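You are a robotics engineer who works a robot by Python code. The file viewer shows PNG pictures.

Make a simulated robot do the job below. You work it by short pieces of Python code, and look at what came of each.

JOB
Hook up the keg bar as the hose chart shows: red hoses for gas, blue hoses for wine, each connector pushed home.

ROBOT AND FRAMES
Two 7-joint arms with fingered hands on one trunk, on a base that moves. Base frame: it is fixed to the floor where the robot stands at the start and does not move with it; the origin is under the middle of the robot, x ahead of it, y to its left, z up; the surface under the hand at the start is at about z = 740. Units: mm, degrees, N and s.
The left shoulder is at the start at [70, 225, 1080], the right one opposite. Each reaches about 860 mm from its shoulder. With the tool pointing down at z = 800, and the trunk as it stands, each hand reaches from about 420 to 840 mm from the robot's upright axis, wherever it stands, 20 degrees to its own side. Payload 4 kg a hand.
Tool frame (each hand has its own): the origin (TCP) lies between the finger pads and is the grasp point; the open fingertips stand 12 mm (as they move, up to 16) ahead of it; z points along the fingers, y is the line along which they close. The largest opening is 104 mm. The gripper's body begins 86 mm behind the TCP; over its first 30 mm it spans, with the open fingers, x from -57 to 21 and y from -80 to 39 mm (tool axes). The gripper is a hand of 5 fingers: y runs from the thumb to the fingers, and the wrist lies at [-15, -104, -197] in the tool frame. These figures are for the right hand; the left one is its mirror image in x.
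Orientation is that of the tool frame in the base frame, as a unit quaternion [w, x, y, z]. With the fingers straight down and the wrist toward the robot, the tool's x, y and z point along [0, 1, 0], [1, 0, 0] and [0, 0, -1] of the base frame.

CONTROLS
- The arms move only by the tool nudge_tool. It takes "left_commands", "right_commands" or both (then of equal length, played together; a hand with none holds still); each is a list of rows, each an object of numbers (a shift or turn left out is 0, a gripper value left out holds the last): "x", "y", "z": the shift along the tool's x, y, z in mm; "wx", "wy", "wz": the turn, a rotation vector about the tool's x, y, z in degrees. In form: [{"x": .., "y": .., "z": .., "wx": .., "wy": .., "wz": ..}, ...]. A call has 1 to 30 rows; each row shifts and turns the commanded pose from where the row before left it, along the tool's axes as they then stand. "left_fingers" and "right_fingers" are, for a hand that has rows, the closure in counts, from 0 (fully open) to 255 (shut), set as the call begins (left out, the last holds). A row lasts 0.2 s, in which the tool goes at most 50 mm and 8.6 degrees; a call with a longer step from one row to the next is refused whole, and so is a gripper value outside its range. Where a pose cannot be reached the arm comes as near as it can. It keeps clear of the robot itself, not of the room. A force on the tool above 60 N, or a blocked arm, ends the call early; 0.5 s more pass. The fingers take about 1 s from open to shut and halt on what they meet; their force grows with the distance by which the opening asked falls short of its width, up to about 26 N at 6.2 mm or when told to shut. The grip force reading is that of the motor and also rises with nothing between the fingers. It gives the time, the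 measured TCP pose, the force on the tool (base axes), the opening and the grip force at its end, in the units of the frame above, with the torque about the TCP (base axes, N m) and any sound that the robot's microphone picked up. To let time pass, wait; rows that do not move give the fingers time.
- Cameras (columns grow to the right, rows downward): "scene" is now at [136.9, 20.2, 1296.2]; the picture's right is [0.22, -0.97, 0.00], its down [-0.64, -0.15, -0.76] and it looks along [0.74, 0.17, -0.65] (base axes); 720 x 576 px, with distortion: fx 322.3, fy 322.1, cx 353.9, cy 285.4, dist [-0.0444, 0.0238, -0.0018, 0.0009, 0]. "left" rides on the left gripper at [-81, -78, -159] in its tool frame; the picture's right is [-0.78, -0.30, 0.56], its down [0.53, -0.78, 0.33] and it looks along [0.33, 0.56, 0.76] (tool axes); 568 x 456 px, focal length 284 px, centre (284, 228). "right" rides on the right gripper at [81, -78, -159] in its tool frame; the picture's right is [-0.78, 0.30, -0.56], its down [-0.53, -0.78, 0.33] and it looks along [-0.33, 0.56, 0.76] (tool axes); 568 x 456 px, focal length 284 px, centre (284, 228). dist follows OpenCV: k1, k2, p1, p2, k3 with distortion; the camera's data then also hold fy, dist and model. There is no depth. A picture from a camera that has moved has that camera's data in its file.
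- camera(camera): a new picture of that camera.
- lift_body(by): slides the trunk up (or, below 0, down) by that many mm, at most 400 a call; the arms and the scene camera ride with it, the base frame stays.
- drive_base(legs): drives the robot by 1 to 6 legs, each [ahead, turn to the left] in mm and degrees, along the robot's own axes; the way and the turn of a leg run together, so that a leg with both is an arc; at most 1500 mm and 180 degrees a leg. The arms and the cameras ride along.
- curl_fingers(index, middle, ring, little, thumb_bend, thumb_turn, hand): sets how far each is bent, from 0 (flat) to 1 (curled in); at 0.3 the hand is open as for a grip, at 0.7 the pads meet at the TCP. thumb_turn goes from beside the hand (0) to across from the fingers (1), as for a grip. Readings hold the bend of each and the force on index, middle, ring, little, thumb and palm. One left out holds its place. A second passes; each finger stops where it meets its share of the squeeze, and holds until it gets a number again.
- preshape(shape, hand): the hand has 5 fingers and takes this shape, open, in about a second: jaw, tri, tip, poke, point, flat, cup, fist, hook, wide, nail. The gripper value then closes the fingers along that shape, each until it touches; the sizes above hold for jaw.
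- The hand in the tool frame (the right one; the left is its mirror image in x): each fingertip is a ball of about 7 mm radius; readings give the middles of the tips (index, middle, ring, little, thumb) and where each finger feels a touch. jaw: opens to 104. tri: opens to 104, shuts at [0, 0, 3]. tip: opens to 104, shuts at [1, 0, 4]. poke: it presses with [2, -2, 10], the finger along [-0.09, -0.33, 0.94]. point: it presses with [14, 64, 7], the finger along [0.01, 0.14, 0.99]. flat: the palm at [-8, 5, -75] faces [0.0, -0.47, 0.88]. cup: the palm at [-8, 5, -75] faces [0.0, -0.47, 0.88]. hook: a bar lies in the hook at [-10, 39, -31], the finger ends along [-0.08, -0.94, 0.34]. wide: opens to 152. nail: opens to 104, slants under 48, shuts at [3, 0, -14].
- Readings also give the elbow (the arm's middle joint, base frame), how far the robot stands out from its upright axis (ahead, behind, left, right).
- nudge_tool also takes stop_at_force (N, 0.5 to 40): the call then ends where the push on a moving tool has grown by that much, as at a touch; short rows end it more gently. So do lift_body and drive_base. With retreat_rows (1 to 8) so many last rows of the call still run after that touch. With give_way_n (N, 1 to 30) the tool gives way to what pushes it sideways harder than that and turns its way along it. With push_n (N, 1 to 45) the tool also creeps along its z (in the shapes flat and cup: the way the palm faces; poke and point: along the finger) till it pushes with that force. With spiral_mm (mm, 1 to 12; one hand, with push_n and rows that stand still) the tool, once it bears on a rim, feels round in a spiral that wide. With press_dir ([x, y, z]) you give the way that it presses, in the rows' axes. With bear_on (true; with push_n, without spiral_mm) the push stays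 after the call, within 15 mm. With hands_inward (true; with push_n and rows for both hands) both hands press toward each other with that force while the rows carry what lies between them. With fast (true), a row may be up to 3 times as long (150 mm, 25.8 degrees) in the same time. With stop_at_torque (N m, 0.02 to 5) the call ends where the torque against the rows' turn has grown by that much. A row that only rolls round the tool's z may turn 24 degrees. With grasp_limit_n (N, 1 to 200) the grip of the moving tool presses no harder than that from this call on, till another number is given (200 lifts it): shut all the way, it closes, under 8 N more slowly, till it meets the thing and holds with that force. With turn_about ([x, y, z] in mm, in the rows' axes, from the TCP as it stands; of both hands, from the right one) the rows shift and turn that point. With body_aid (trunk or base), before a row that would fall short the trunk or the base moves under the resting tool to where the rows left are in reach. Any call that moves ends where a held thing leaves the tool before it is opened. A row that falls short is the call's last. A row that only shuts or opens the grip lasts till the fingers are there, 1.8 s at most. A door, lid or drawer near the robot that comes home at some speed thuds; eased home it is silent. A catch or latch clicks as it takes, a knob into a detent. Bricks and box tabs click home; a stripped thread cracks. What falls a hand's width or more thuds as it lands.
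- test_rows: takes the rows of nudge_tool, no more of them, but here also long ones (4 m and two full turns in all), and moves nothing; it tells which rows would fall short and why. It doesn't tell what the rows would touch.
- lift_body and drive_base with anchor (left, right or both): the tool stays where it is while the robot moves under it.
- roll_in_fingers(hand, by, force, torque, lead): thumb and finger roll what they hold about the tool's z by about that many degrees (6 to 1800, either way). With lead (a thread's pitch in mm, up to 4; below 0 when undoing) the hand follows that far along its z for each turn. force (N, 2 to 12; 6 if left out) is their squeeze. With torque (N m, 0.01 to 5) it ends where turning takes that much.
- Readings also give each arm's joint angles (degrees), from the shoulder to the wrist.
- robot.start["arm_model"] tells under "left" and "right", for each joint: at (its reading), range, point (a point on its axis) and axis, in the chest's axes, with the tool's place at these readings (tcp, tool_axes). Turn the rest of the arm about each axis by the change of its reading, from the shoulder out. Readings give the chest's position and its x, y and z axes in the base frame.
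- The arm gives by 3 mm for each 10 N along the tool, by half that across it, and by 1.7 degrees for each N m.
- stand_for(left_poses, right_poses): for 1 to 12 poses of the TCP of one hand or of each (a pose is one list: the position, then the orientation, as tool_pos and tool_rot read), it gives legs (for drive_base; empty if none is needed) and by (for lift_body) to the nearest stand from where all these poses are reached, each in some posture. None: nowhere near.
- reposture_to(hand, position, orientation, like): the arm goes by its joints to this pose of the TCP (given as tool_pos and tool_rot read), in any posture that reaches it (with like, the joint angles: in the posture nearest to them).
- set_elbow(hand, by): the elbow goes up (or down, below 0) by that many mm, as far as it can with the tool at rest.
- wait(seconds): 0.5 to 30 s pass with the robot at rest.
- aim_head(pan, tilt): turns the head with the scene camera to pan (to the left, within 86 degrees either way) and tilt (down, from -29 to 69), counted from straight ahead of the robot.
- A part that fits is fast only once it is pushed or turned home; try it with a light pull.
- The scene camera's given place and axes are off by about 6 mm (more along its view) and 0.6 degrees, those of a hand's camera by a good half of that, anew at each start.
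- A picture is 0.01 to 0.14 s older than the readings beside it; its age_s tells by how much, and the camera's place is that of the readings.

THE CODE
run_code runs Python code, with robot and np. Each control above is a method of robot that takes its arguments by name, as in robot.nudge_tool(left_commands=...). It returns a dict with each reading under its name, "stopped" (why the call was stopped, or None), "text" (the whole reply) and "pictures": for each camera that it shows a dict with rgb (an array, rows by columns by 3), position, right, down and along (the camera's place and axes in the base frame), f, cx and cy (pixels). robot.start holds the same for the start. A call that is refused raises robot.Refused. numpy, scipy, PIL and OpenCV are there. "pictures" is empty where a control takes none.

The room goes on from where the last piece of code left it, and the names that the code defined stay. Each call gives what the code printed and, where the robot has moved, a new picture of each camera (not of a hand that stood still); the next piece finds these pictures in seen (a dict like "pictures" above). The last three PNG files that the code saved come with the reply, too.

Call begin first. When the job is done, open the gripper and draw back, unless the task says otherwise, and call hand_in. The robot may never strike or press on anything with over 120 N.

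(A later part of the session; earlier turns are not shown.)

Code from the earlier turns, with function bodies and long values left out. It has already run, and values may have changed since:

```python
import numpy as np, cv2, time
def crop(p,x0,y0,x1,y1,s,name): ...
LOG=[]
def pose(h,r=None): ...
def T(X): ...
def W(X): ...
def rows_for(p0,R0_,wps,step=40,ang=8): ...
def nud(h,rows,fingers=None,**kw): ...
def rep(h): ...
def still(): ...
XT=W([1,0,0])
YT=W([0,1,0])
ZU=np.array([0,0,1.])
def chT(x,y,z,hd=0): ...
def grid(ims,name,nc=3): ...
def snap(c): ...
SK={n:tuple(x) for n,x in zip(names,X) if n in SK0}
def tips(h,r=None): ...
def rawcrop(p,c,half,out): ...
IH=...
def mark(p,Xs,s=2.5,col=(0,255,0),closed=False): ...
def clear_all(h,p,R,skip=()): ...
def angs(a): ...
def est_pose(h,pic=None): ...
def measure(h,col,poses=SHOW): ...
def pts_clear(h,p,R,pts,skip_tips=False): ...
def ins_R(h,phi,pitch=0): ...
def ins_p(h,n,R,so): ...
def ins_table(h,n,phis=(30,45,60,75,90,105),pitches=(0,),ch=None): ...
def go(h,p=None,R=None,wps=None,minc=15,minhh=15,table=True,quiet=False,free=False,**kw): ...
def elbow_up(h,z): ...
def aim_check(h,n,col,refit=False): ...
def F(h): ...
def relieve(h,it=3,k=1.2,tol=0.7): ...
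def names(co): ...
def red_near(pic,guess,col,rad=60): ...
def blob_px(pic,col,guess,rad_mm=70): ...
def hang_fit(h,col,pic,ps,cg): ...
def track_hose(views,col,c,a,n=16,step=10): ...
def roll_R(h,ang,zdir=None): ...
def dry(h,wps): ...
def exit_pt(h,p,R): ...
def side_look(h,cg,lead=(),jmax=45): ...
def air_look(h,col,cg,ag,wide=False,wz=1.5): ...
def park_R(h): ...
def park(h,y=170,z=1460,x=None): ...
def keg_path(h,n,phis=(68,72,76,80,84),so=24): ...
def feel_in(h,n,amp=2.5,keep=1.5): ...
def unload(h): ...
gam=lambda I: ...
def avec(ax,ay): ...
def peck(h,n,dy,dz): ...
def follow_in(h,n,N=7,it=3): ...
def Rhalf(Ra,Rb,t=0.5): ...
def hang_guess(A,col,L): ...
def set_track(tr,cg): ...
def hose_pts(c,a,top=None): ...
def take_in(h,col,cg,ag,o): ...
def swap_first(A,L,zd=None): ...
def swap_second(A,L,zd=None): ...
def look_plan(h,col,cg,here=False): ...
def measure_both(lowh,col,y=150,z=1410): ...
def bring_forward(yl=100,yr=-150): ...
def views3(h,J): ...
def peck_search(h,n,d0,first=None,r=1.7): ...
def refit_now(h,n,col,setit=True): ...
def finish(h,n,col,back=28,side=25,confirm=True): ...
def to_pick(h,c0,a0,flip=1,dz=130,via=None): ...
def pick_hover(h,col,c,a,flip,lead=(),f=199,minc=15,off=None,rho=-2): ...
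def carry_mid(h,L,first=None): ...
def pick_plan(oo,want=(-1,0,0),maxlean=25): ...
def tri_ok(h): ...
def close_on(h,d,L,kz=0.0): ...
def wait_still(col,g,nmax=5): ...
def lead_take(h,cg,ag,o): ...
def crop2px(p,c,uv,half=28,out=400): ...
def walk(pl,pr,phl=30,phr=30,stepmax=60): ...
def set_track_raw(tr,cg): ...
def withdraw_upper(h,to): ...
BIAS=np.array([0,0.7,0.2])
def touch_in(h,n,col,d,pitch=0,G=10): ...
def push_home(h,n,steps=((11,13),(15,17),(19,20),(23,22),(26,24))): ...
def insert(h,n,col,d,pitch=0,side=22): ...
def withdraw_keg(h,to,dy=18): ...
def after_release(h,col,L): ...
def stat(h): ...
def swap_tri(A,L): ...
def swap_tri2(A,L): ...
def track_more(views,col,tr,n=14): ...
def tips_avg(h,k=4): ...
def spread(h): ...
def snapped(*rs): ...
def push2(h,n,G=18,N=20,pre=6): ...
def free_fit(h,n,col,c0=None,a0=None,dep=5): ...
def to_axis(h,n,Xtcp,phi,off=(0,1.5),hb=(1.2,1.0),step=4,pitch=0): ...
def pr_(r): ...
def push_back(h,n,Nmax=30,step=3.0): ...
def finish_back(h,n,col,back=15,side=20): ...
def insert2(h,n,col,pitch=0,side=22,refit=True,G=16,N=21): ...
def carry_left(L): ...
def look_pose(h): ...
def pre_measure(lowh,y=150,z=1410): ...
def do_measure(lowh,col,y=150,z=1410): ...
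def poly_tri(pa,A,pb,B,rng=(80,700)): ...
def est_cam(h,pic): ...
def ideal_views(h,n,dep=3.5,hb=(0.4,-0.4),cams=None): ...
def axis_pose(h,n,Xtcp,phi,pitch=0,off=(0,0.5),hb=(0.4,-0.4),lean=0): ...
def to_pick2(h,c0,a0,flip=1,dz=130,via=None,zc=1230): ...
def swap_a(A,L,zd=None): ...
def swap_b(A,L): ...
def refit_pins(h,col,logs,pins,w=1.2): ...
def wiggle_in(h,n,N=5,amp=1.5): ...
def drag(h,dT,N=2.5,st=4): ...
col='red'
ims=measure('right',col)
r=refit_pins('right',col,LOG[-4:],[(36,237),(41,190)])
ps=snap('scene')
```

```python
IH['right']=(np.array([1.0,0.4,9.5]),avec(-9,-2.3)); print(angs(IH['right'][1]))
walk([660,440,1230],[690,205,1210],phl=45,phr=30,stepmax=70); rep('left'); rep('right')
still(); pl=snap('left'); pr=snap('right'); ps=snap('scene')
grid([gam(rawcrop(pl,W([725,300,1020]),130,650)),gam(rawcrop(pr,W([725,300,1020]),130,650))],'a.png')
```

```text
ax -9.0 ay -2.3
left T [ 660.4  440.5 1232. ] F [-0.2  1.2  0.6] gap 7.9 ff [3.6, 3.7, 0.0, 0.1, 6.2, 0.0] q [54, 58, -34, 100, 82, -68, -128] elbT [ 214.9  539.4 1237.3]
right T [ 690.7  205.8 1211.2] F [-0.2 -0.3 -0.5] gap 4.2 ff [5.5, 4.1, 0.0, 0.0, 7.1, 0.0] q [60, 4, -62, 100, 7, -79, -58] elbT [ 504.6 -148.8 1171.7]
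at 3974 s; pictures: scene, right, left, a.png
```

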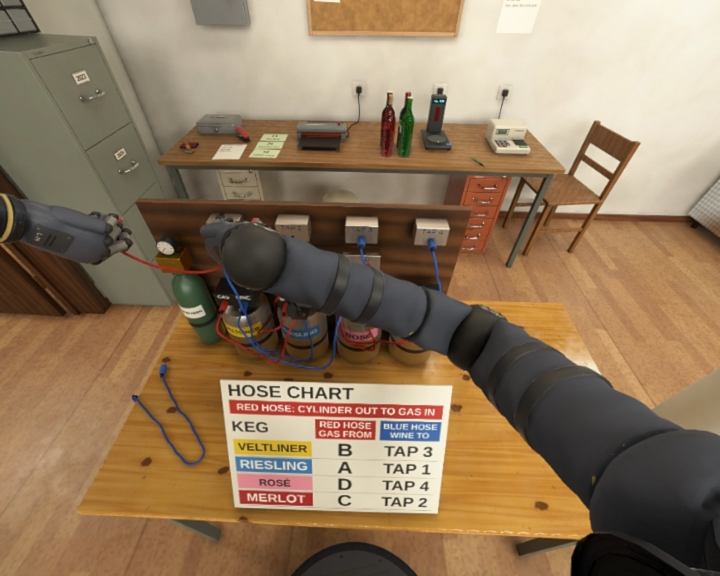

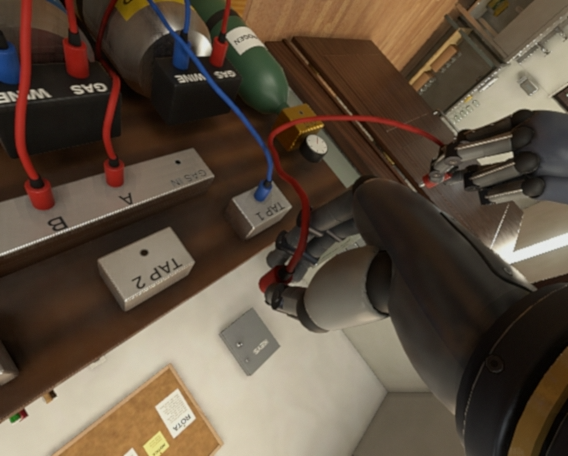

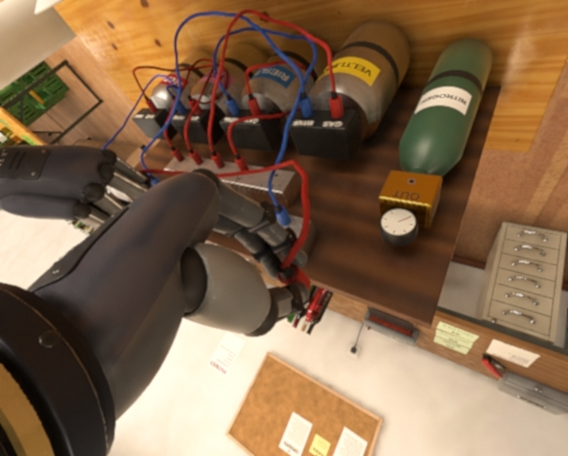

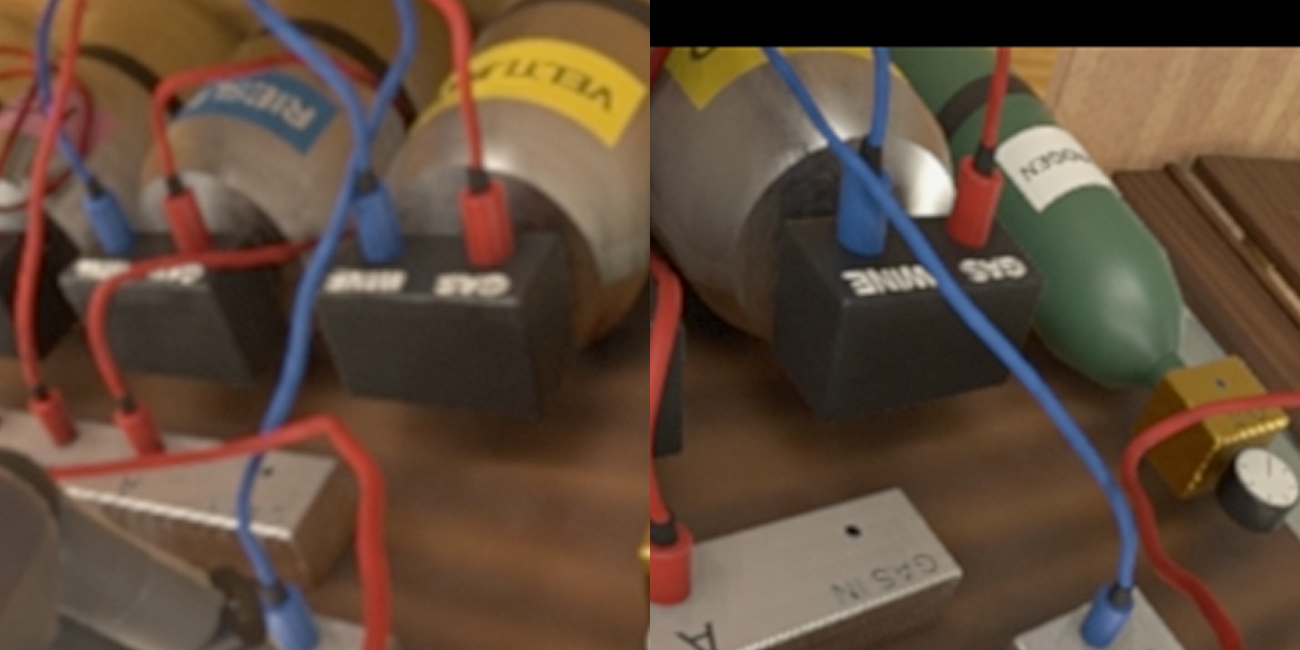

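```python
C_=W([725,300,1020])
A_=[crop2px(pr,C_,(u-650,v),130,650) for u,v in [(1128,570),(1125,510),(1090,455),(1045,395),(990,335),(940,275),(890,205),(840,150),(800,95)]]
B_=[crop2px(pl,C_,uv,130,650) for uv in [(270,585),(245,520),(250,465),(285,400),(305,300),(335,225),(360,150),(345,95),(300,45),(255,0)]]
o_=poly_tri(pr,A_,pl,B_,rng=(100,500))
T1H=np.array([x[len(x)//2] for x in o_ if x]); T1H=np.vstack([np.linspace(T1H[i],T1H[i+1],5) for i in range(len(T1H)-1)])
h='right'; n='IN'
for phi in (0,10,20,30,40,50):
    R=ins_R(h,phi); print(phi,[int(pts_clear(h,ins_p(h,n,R,so),R,T1H)-2.5) for so in (60,26,0,-9)],{k:int(v) for k,v in clear_all(h,ins_p(h,n,R,-9),R).items() if v<40},{k:int(v) for k,v in clear_all(h,ins_p(h,n,R,26),R).items() if v<40})
```

```text
(np.float64(269.7837177467916), np.float64(174.89851054473974)) [[756, 315, 1115]]
(np.float64(268.7785290806341), np.float64(154.79473722159054)) [[733, 310, 1103]]
(np.float64(257.0513279754637), np.float64(136.36627834203716)) [[726, 307, 1082]]
(np.float64(241.97349798310188), np.float64(116.26250501888799)) [[723, 304, 1056]]
(np.float64(223.54503910354848), np.float64(96.15873169573882)) [[719, 297, 1031]]
(np.float64(206.79189466759084), np.float64(76.05495837258965)) [[715, 291, 1007]]
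(np.float64(190.0387502316332), np.float64(52.60055616224896)) [[710, 288, 980]]
(np.float64(173.28560579567556), np.float64(34.17209728269555)) [[708, 283, 957]]
(np.float64(159.88309024690943), np.float64(15.743638403142157)) [[703, 280, 938]]
0 [14, -1, 1, 1] {'manif': 9, 'heads': 32, 'plugs': 26} {'heads': 32, 'chart': 17}
10 [14, -1, 2, 0] {'manif': 9, 'heads': 28, 'plugs': 28} {'heads': 28, 'chart': 10}
20 [13, -2, 3, -1] {'manif': 9, 'heads': 22, 'plugs': 31} {'heads': 24, 'chart': 12}
30 [11, -3, 1, -4] {'manif': 9, 'heads': 16, 'plugs': 35} {'heads': 20, 'chart': 22}
40 [11, -2, 0, -6] {'manif': 9, 'heads': 10, 'plugs': 34} {'heads': 16, 'chart': 37, 'plugs': 34}
50 [11, -2, -4, -6] {'manif': 9, 'heads': 5, 'plugs': 30} {'heads': 14, 'plugs': 30}
at 3974 s; pictures: none, as the robot has not moved
```

```python
go('left',W([660,450,1170]),ins_R('left',50),step=20)
R=ins_R(h,34); elbow_up(h,1180)
r=go(h,wps=[(ins_p(h,n,R,66)+ZU*60-YT*10,R),(ins_p(h,n,R,50)+ZU*15-YT*6,R),(ins_p(h,n,R,26),R)],minc=8,step=10,stop_at_force=4); print(r['stopped'])
d,J=aim_check(h,n,col); views3(h,J)
```

```text
left T [ 659.1  448.  1167.7] F [ 0.6  0.2 -0.8] gap 7.9 ff [3.5, 3.6, 0.0, 0.1, 6.2, 0.0] q [47, 60, -36, 100, 77, -61, -132] elbT [ 198.9  536.  1223.9]
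right T [ 739.5  254.7 1039.2] F [ 0.3 -0.7 -0.2] gap 4.2 ff [5.5, 4.3, 0.0, 0.0, 7.2, 0.1] q [54, -2, -72, 70, -4, -54, -49] elbT [ 471.7 -115.1 1140.3]
None
own refit dc [-0.2 -0.3  0.1] ax -9.1 ay -1.1 (was ax -9.0 ay -2.3) {'n': [19], 'rms': 0.07, 'sd': [0.2, 0.2, 0.4, 0.9, 0.5]}
hole score 0.99 seen offset (right,up) -0.6 0.9 | tip->hole T [26.8 -0.4  0.4] | axis yaw 0.2 pitch up -0.4
at 3984 s; pictures: scene, right, left, a.png
```

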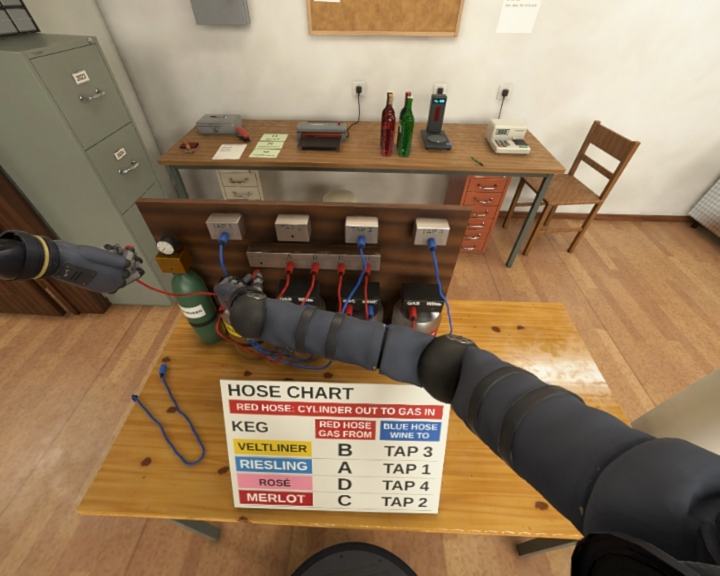

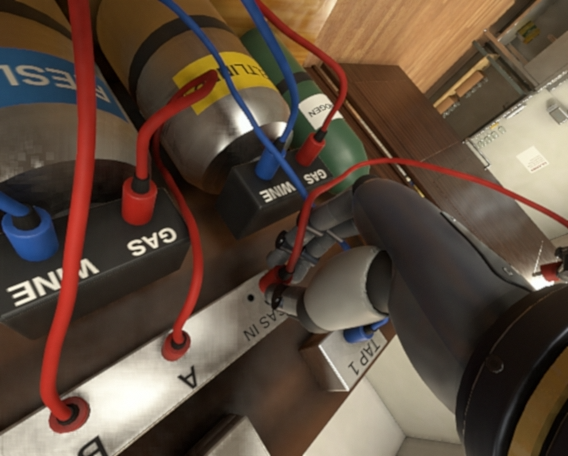

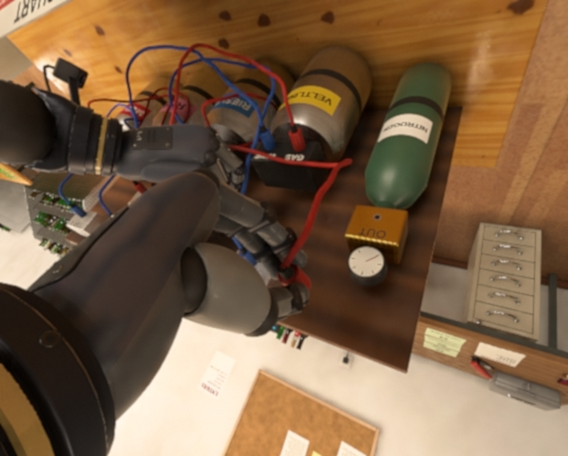

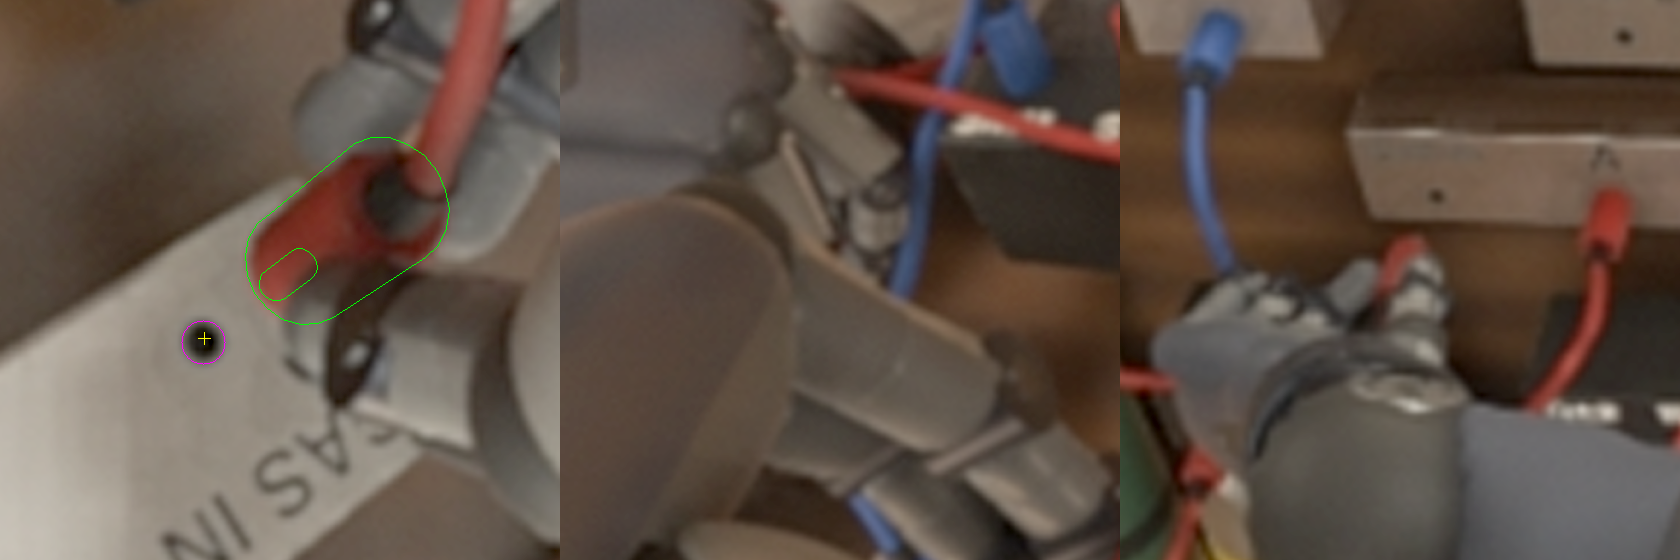

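```python
pr=snap('right'); I=mark(pr,[T1H[::4]],1.0); crop(pr,250,140,410,350,5,'a.png')
p,R=pose(h); print(np.round((T1H[::4]-p)@R).astype(int).tolist())
```

```text
[[-97, 8, 1], [-81, 12, -19], [-66, 18, -22], [-50, 27, -22], [-32, 35, -21], [-13, 40, -21], [10, 49, -21], [29, 59, -21], [46, 67, -20], [61, 73, -19]]
at 3984 s; pictures: a.png
```

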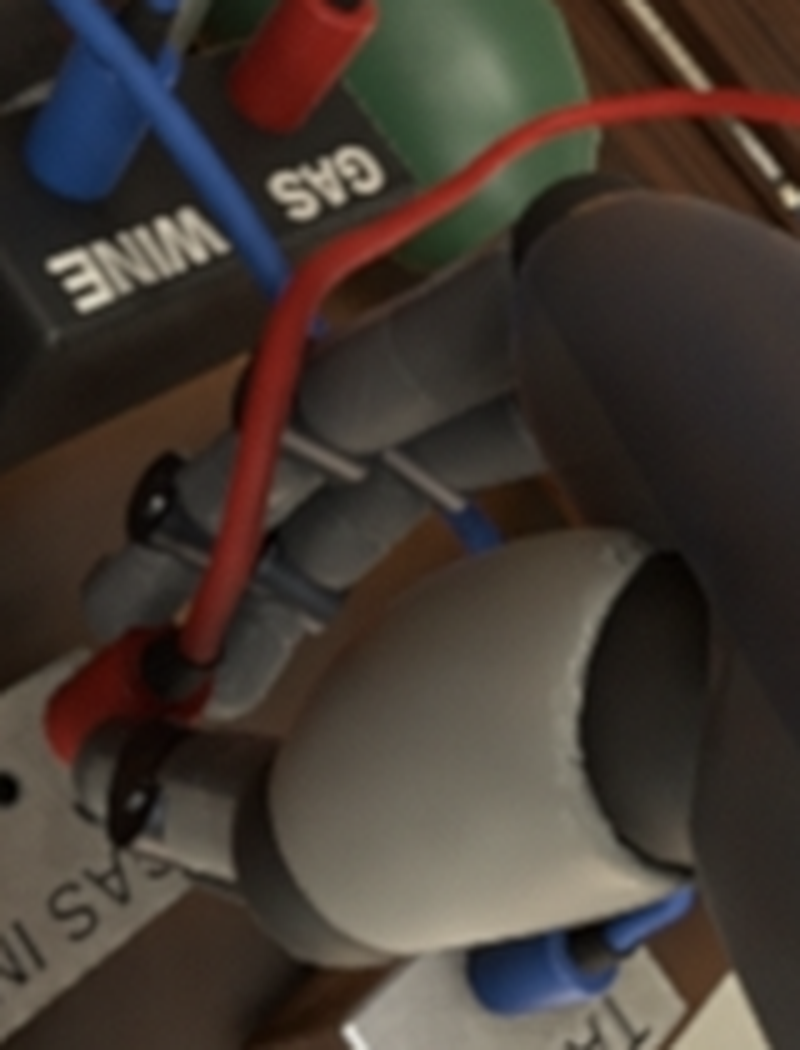

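```python
ok,dd=insert2(h,n,col,0,side=16)
```

```text
own refit dc [ 0.2 -0.2  0.3] ax -9.2 ay -1.2 (was ax -9.0 ay -2.3) {'n': [20], 'rms': 0.1, 'sd': [0.2, 0.2, 0.4, 0.9, 0.5]}
hole score 0.99 seen offset (right,up) -0.6 0.9 | tip->hole T [26.5 -0.4  0.9] | axis yaw 1.2 pitch up -0.9
own refit dc [ 0.  -0.3  0.2] ax -9.5 ay -0.2 (was ax -9.2 ay -1.2) {'n': [20], 'rms': 0.1, 'sd': [0.2, 0.2, 0.4, 0.9, 0.5]}
hole score 0.91 seen offset (right,up) -1.1 1.1 | tip->hole T [12.5 -0.5 -0.8] | axis yaw -0.1 pitch up -0.1
STOPPED: stopped in row 7 (right hand): the force on the tool changed by as much as was asked; the commanded pose now l
IN tip rel hole [2.1 2.1 0.6] F [-5.4 -0.7 -0.2] gap 4.8 [7.4, 5.5, 0.1, 0.0, 11.2, 0.0]
IN tip rel hole [1.6 2.1 1.1] F [-6.8  0.6  0.1] gap 4.9 [7.5, 5.1, 0.1, 0.0, 11.8, 0.1]
IN tip rel hole [1.9 1.9 1.1] F [-5.9 -0.5  0.6] gap 5.1 [7.6, 5.1, 0.0, 0.1, 11.8, 0.1]
IN tip rel hole [1.9 1.9 1.1] F [-6.6 -1.5 -0.9] gap 5.1 [7.7, 5.1, 0.0, 0.1, 11.6, 0.1]
base [-2.5  0.3 -0.3]
[-4.  -1.1  0.1] [-2.1  1.9 -0.4]
[-2.5  0.8 -1.7] [-2.6  0.6  0.5]
IN tip rel hole [2.  2.7 1.4] F [-5.6 -0.5  0.5] gap 5.0 [7.5, 5.5, 0.1, 0.1, 11.4, 0.1]
IN tip rel hole [2.6 2.7 0.7] F [-7.4  0.6  0.6] gap 5.1 [7.7, 5.8, 0.0, 0.0, 11.9, 0.0]
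IN tip rel hole [2.6 2.8 0.7] F [-6.3  0.5 -1.1] gap 5.1 [7.9, 5.9, 0.0, 0.1, 11.3, 0.0]
snap False
refit [1.3 0.3 9.8] ax -10.0 ay 0.3 {'n': [20], 'rms': 0.06, 'sd': [0.3, 0.3, 0.5, 1.1, 0.7]} | axis yaw,pitch [1.7 0.3] tip [3.3 3.2 0.6]
at 4015 s; pictures: scene, right, a.png
```

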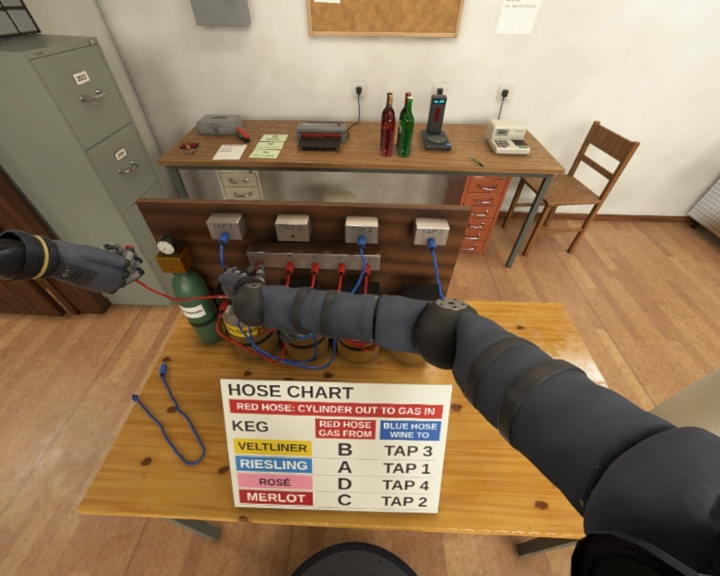

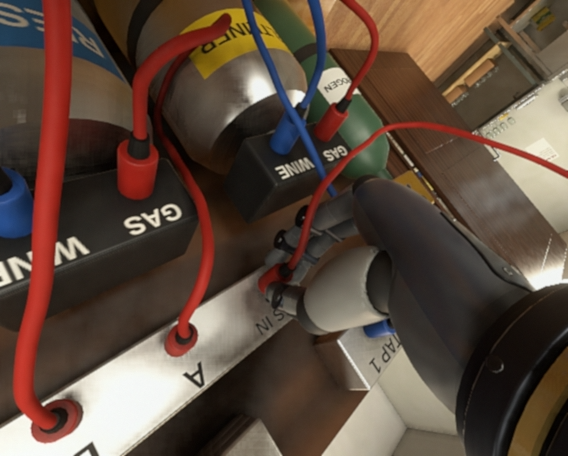

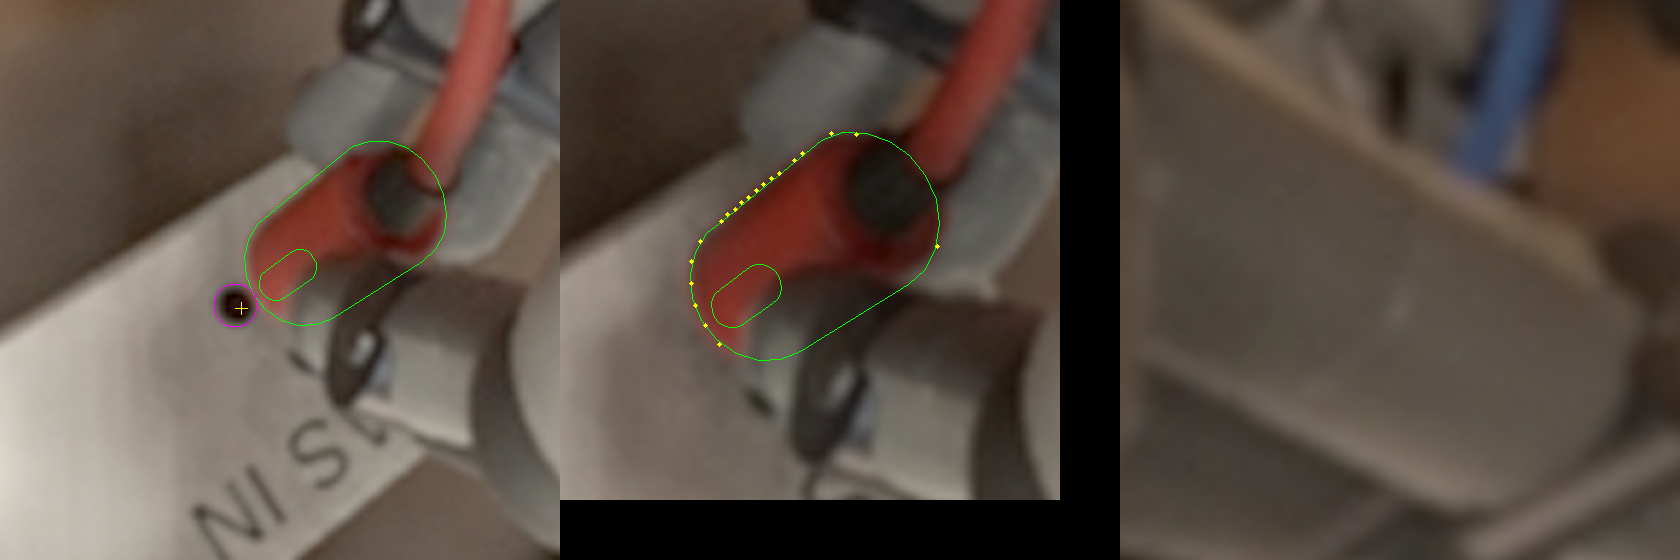

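```python
print(BIAS)
dd=wiggle_in(h,n,5,1.5)
```

```text
[0.  0.7 0.2]
[]
IN tip rel hole [3.4 2.4 0.7] F [-4.6  0.5  0.1] gap 5.1 [7.8, 6.0, 0.0, 0.0, 11.0, 0.0]
at 4018 s; pictures: scene
```

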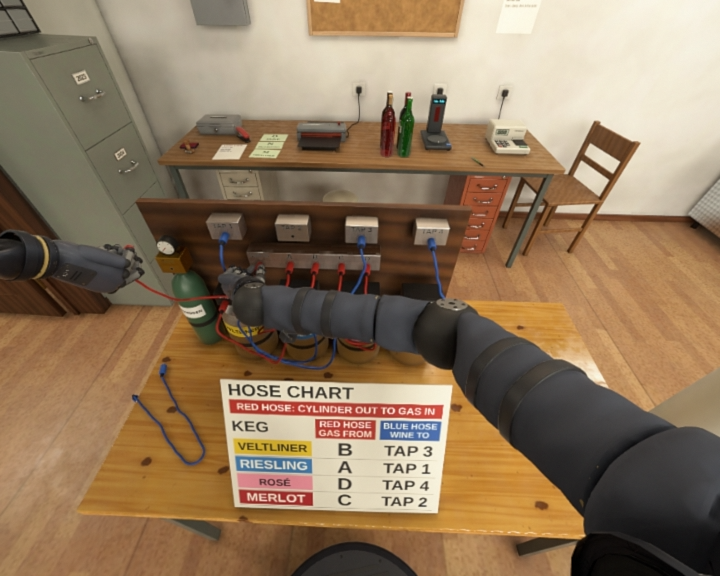

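```python
dd=follow_in(h,n,N=7,it=2)
ok=push2(h,n,G=16,N=21); print('snap',ok)
if ok: nud(h,[{}],fingers=255,grasp_limit_n=12); finish(h,n,col,28,16,confirm=False)
else: grid([refit_now(h,n,col,False)]+ideal_views(h,n,3.5,(1.1,1.0)),'a.png',4)
```

```text
IN tip rel hole [3.  2.  0.9] F [-7.8  0.2  0.8] gap 5.1 [7.8, 6.2, 0.1, 0.0, 12.0, 0.0]
IN tip rel hole [3.7 2.5 0.5] F [-6.7 -0.5  0.2] gap 5.1 [7.9, 5.7, 0.0, 0.0, 11.5, 0.0]
IN tip rel hole [4.5 1.1 1.3] F [-5.9  0.   0. ] gap 3.1 [11.5, 7.8, 0.1, 0.0, 15.9, 0.1]
spread 21.5
IN tip rel hole [4.6 2.1 2.3] F [-13.5  -2.2  -0.4] gap 3.5 [11.9, 6.6, 0.0, 0.0, 17.6, 0.1]
  spread 21.6 [[11.3, 11.8, 5.0], [-10.3, 6.9, 2.7], [0.1, -8.8, 2.6]]
IN tip rel hole [4.2 1.7 1.7] F [-6.8 -0.8 -0.4] gap 3.1 [11.6, 10.2, 0.0, 0.1, 13.8, 0.0]
snap False
refit [2.1 1.2 9.8] ax -9.2 ay -0.1 {'n': [20], 'rms': 0.08, 'sd': [0.3, 0.3, 0.6, 1.1, 0.7]} | axis yaw,pitch [ 0.9 -0.3] tip [ 4.5  2.8 -0. ]
at 4035 s; pictures: scene
```

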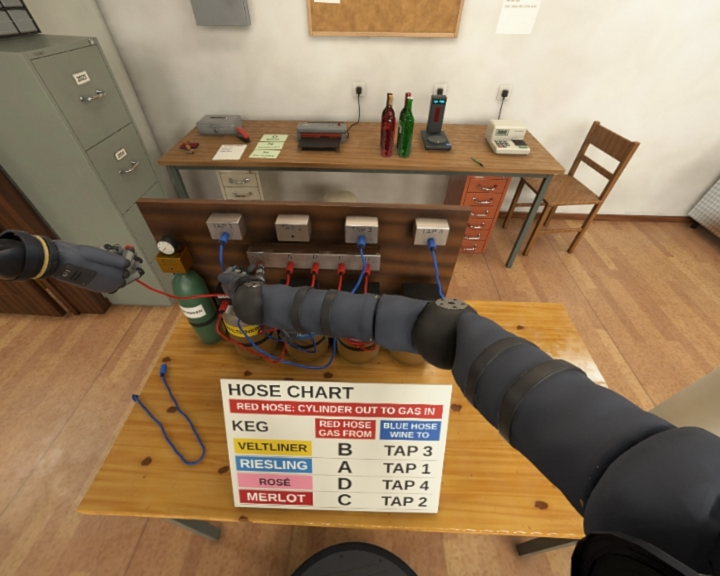

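```python
ims=ideal_views(h,n,4.2,(1.1,1.0),cams=['right','scene']); grid([refit_now(h,n,col,False)]+ims,'a.png',3)
print(tips(h))
```

```text
refit [2.1 1.2 9.8] ax -9.2 ay 0.3 {'n': [20], 'rms': 0.08, 'sd': [0.3, 0.3, 0.6, 1.2, 0.7]} | axis yaw,pitch [ 1.3 -0.5] tip [ 4.6  3.  -0.1]
[[ 10.3  12.9   4.7]
 [ -9.    7.5   3.4]
 [-24.4  -4.6 -64.9]
 [-37.   -4.6 -70.5]
 [  0.1  -8.8   2.6]]
at 4035 s; pictures: a.png
```

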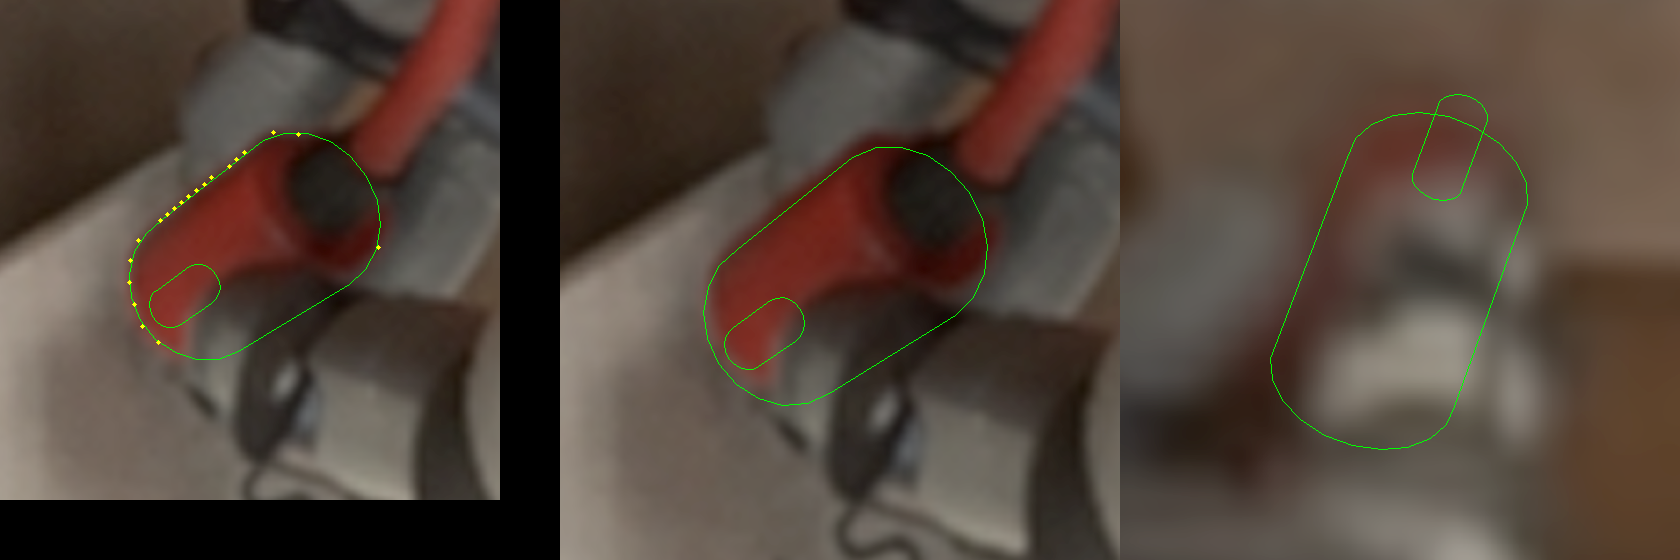

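```python
unload(h); relieve(h,2)
nud(h,[{}]*4,fingers=200); rep(h); print(tips(h)[[0,1,4]].tolist())
still(); c,a,I=free_fit(h,n,col,dep=4.3); grid([I,gam(rawcrop(snap('scene'),W(SK[n])-XT*20,45,500))],'a.png')
```

```text
right T [ 768.3  254.3 1040.3] F [ 0.2 -0.6  1.1] gap 23.1 ff [0.0, 0.1, 0.0, 0.0, 0.0, 0.1] q [64, -3, -85, 62, 3, -50, -37] elbT [ 497.  -107.4 1181.9]
[[8.2, 19.8, 4.0], [-8.7, 19.5, 4.0], [0.2, -20.4, 2.6]]
free fit c [ 3.1  2.6 10.8] ax -9.5 ay -5.4 {'n': [36], 'rms': 0.11, 'sd': [1.2, 1.3, 2.5, 1.1, 0.6]} | axis yaw,pitch [-3.4  2.8] tip [3.5 0.7 0.2]
at 4044 s; pictures: scene, right, a.png
```

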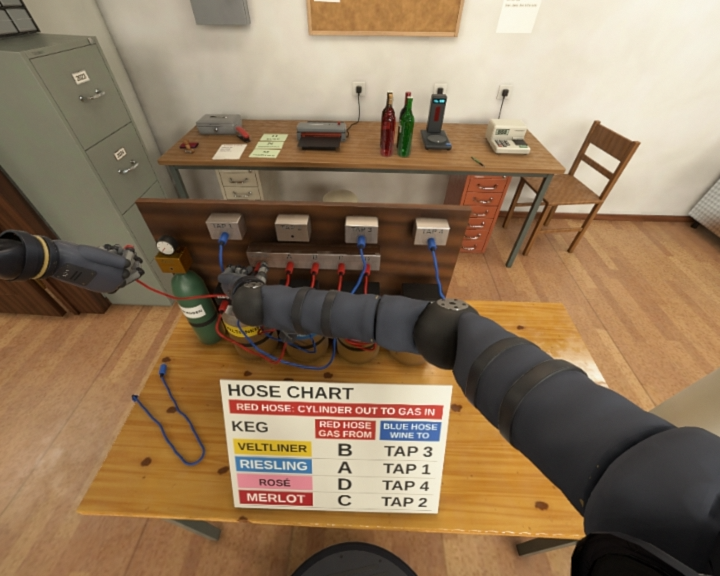

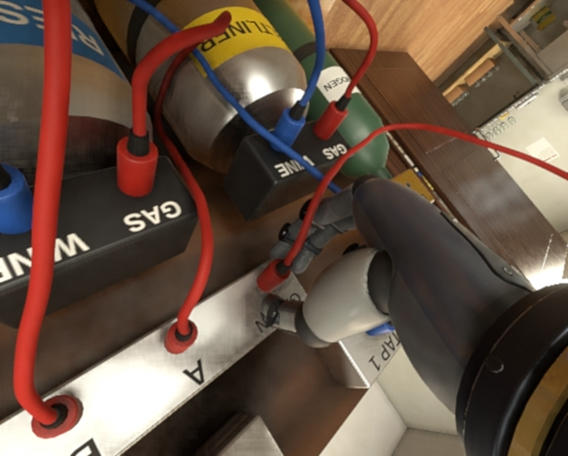

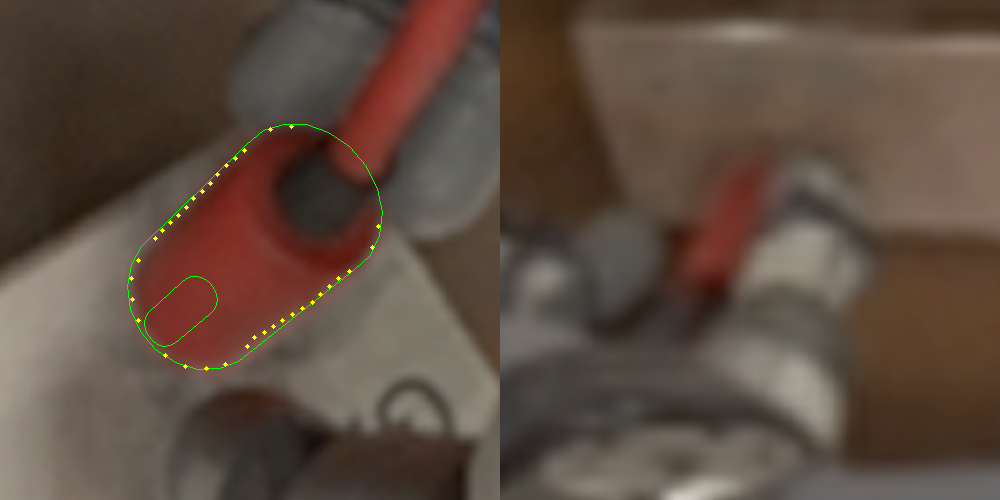

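```python
pt,Rt=axis_pose(h,n,-25.5,34,hb=(0.9,0.4),off=(0,0.8),lean=4); print(T(pt),np.round(Rt.T@XT,3),{k:int(v) for k,v in clear_all(h,pt+XT*5,Rt).items() if v<40})
pt0,Rt0=axis_pose(h,n,-25.5,34,hb=(0.9,0.4),off=(0,0.8),lean=0); print(np.round(Rt0.T@XT,3),{k:int(v) for k,v in clear_all(h,pt0+XT*5,Rt0).items() if v<40})
pe,Re=est_pose(h); print(T(pe),np.round(Re.T@XT,3))
```

```text
[ 772.2  252.3 1036.9] [-0.1  0.   1. ] {'manif': 8, 'heads': 8, 'plugs': 33}
[0. 0. 1.] {'manif': 9, 'heads': 6, 'plugs': 31}
[ 768.3  254.3 1040.4] [-0.2 -0.   1. ]
at 4044 s; pictures: none, as the robot has not moved
```

```python
def to_axis2(h,n,Xtcp,phi,off=(0,0.8),hb=(0.9,0.4),lean=5,pitch=0,step=3):
    pe,Re=est_pose(h); p,R=pose(h); pt,Rt=axis_pose(h,n,Xtcp,phi,pitch,off,hb,lean)
    return nud(h,rows_for(p,R,[(p+(pt-pe),Rt@Re.T@R)],step,2),stop_at_force=2.5)
r=to_axis2(h,n,-25.8,34); rep(h)
still(); c,a,I=free_fit(h,n,col,dep=4.0); grid([I,gam(rawcrop(snap('scene'),W(SK[n])-XT*20,45,500))],'a.png')
```

```text
right T [ 772.6  252.7 1037.9] F [-0.7  0.7  1.7] gap 21.6 ff [0.0, 0.0, 0.0, 0.0, 0.0, 0.0] q [62, -2, -87, 62, -3, -48, -36] elbT [ 493.7 -110.9 1176.7]
free fit c [1.3 2.  6.4] ax -8.2 ay -2.2 {'n': [34], 'rms': 0.16, 'sd': [1.2, 1.3, 2.5, 1.1, 0.8]} | axis yaw,pitch [-0.1  4. ] tip [3.4 1.  0.5]
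at 4047 s; pictures: scene, right, a.png
```

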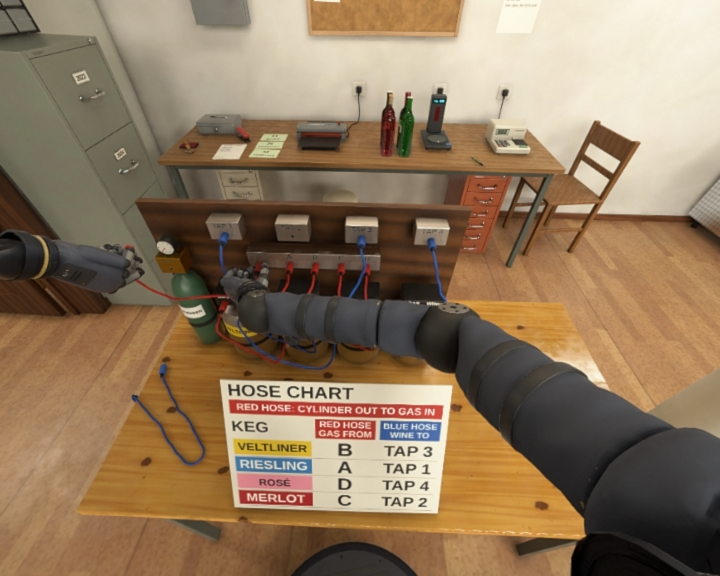

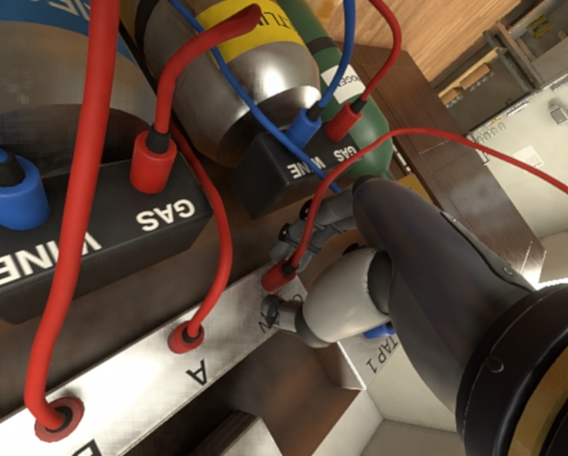

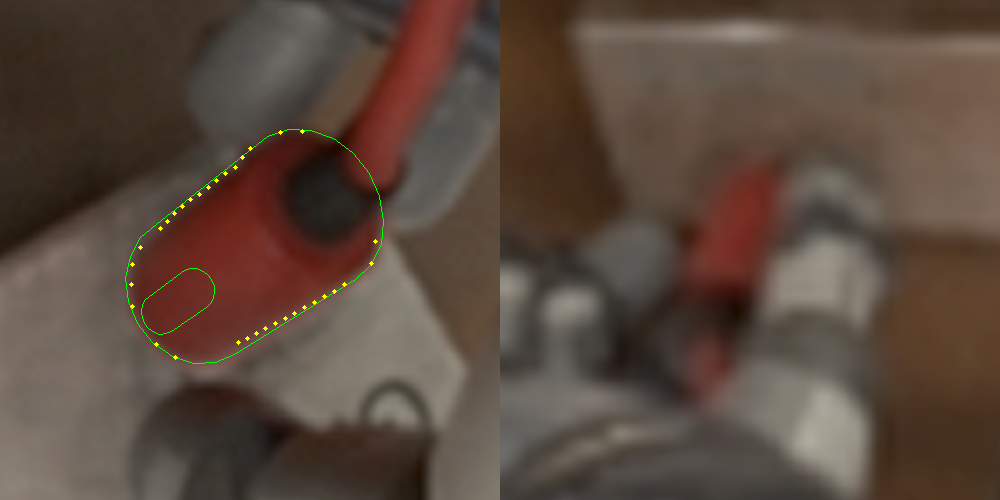

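```python
print(F(h))
nud(h,[{}]*7,fingers=255,grasp_limit_n=6); rep(h); print(tips(h)[[0,1,4]].tolist())
IH[h]=(np.array([0.3,1.0,6.6]),avec(-5,0))
dd=follow_in(h,n,N=6,it=1)
ok=push2(h,n,G=16,N=24); print('snap',ok)
if ok: nud(h,[{}],fingers=255,grasp_limit_n=12); finish(h,n,col,28,16,confirm=False)
else: grid([refit_now(h,n,col,False)]+ideal_views(h,n,4,(1.1,1.0),cams=['right','scene']),'a.png',3)
```

```text
[0.2 0.1 0.4]
right T [ 772.4  253.  1038. ] F [ 0.  -1.   0.4] gap 5.5 ff [4.2, 2.4, 0.1, 0.1, 6.3, 0.0] q [62, -2, -87, 62, -3, -48, -36] elbT [ 493.7 -110.9 1176.7]
[[8.7, 12.0, 4.3], [-9.6, 9.0, 4.2], [-0.6, -12.4, 3.0]]
IN tip rel hole [ 3.1  1.9 -0.4] F [-5.7  0.7 -0.2] gap 4.8 [5.0, 3.0, 0.0, 0.0, 7.4, 0.0]
IN tip rel hole [4.2 2.9 0.8] F [-5.3 -0.9  0. ] gap 3.6 [11.6, 7.0, 0.1, 0.1, 16.5, 0.0]
spread 19.1
IN tip rel hole [5.8 3.1 0.3] F [-14.4  -2.3   0.6] gap 3.8 [12.3, 6.5, 0.0, 0.0, 19.3, 0.0]
  spread 20.0 [[9.5, 12.9, 3.7], [-10.5, 5.5, 2.8], [0.7, -10.2, 2.9]]
IN tip rel hole [6.9 2.6 0.8] F [-20.3  -4.9   1. ] gap 3.8 [13.6, 5.4, 0.0, 0.0, 21.1, 0.0]
  spread 20.8 [[10.6, 12.2, 4.4], [-10.2, 1.2, 1.3], [-0.7, -8.1, 1.6]]
IN tip rel hole [5.8 1.8 2.4] F [-9.3 -2.1  3.8] gap 1.8 [11.5, 9.9, 0.0, 0.0, 14.9, 0.0]
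snap False
refit [2.2 3.7 6.5] ax -10.5 ay -3.5 {'n': [18], 'rms': 0.04, 'sd': [0.3, 0.4, 0.7, 1.0, 0.6]} | axis yaw,pitch [0.4 6.7] tip [5.8 3.4 1.7]
at 4068 s; pictures: scene, right, a.png
```

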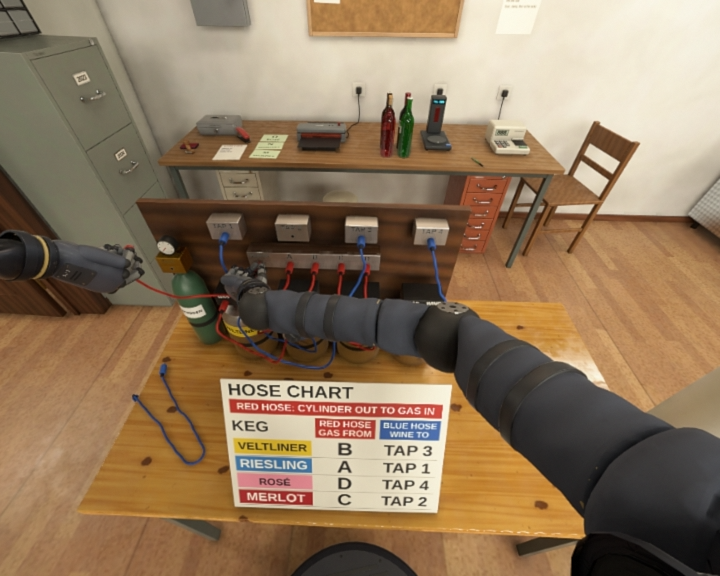

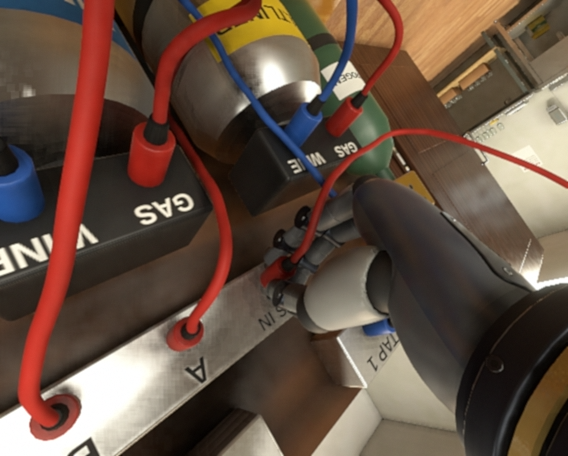

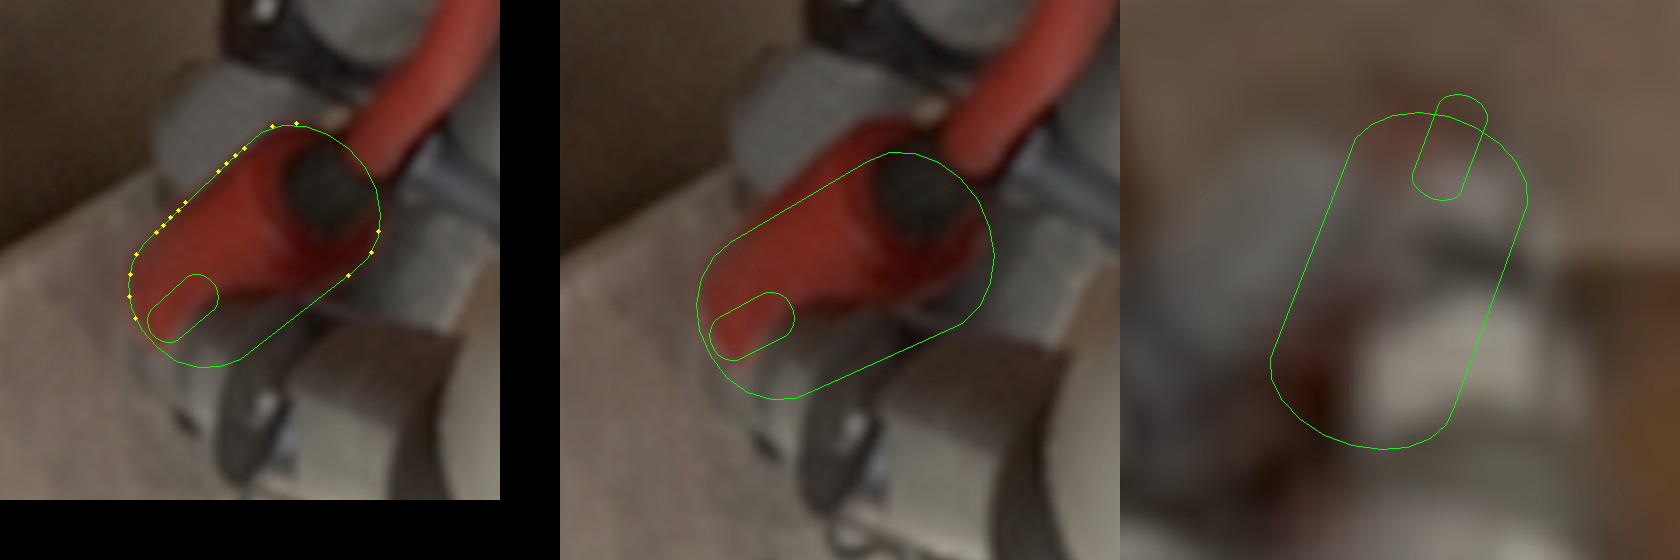

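```python
unload(h); relieve(h,3)
nud(h,[{}]*4,fingers=198); rep(h)
r=to_axis2(h,n,-43,34,off=(0,1.0),hb=(0.9,0.0),lean=0); print(r['stopped']); rep(h)
still(); c,a,I=free_fit(h,n,col,dep=4.0); grid([I,gam(rawcrop(snap('scene'),W(SK[n])-XT*20,45,500))],'a.png')
```

```text
right T [ 774.4  252.  1038.9] F [ 0.6 -0.5  1.3] gap 24.6 ff [0.1, 0.1, 0.1, 0.0, 0.1, 0.0] q [63, -2, -86, 62, -3, -48, -36] elbT [ 495.2 -110.  1178.4]
None
right T [ 756.   250.7 1037.2] F [ 1.  -1.5  0.3] gap 24.9 ff [0.1, 0.1, 0.1, 0.1, 0.0, 0.1] q [60, 0, -88, 67, -10, -48, -33] elbT [ 491.6 -125.9 1168.1]
free fit c [ 1.2  3.1 25.2] ax -4.5 ay -3.8 {'n': [30], 'rms': 0.07, 'sd': [1.2, 1.3, 2.7, 1.2, 0.9]} | axis yaw,pitch [-0.7  5.7] tip [5.7 0.9 1. ]
at 4080 s; pictures: scene, right, a.png
```

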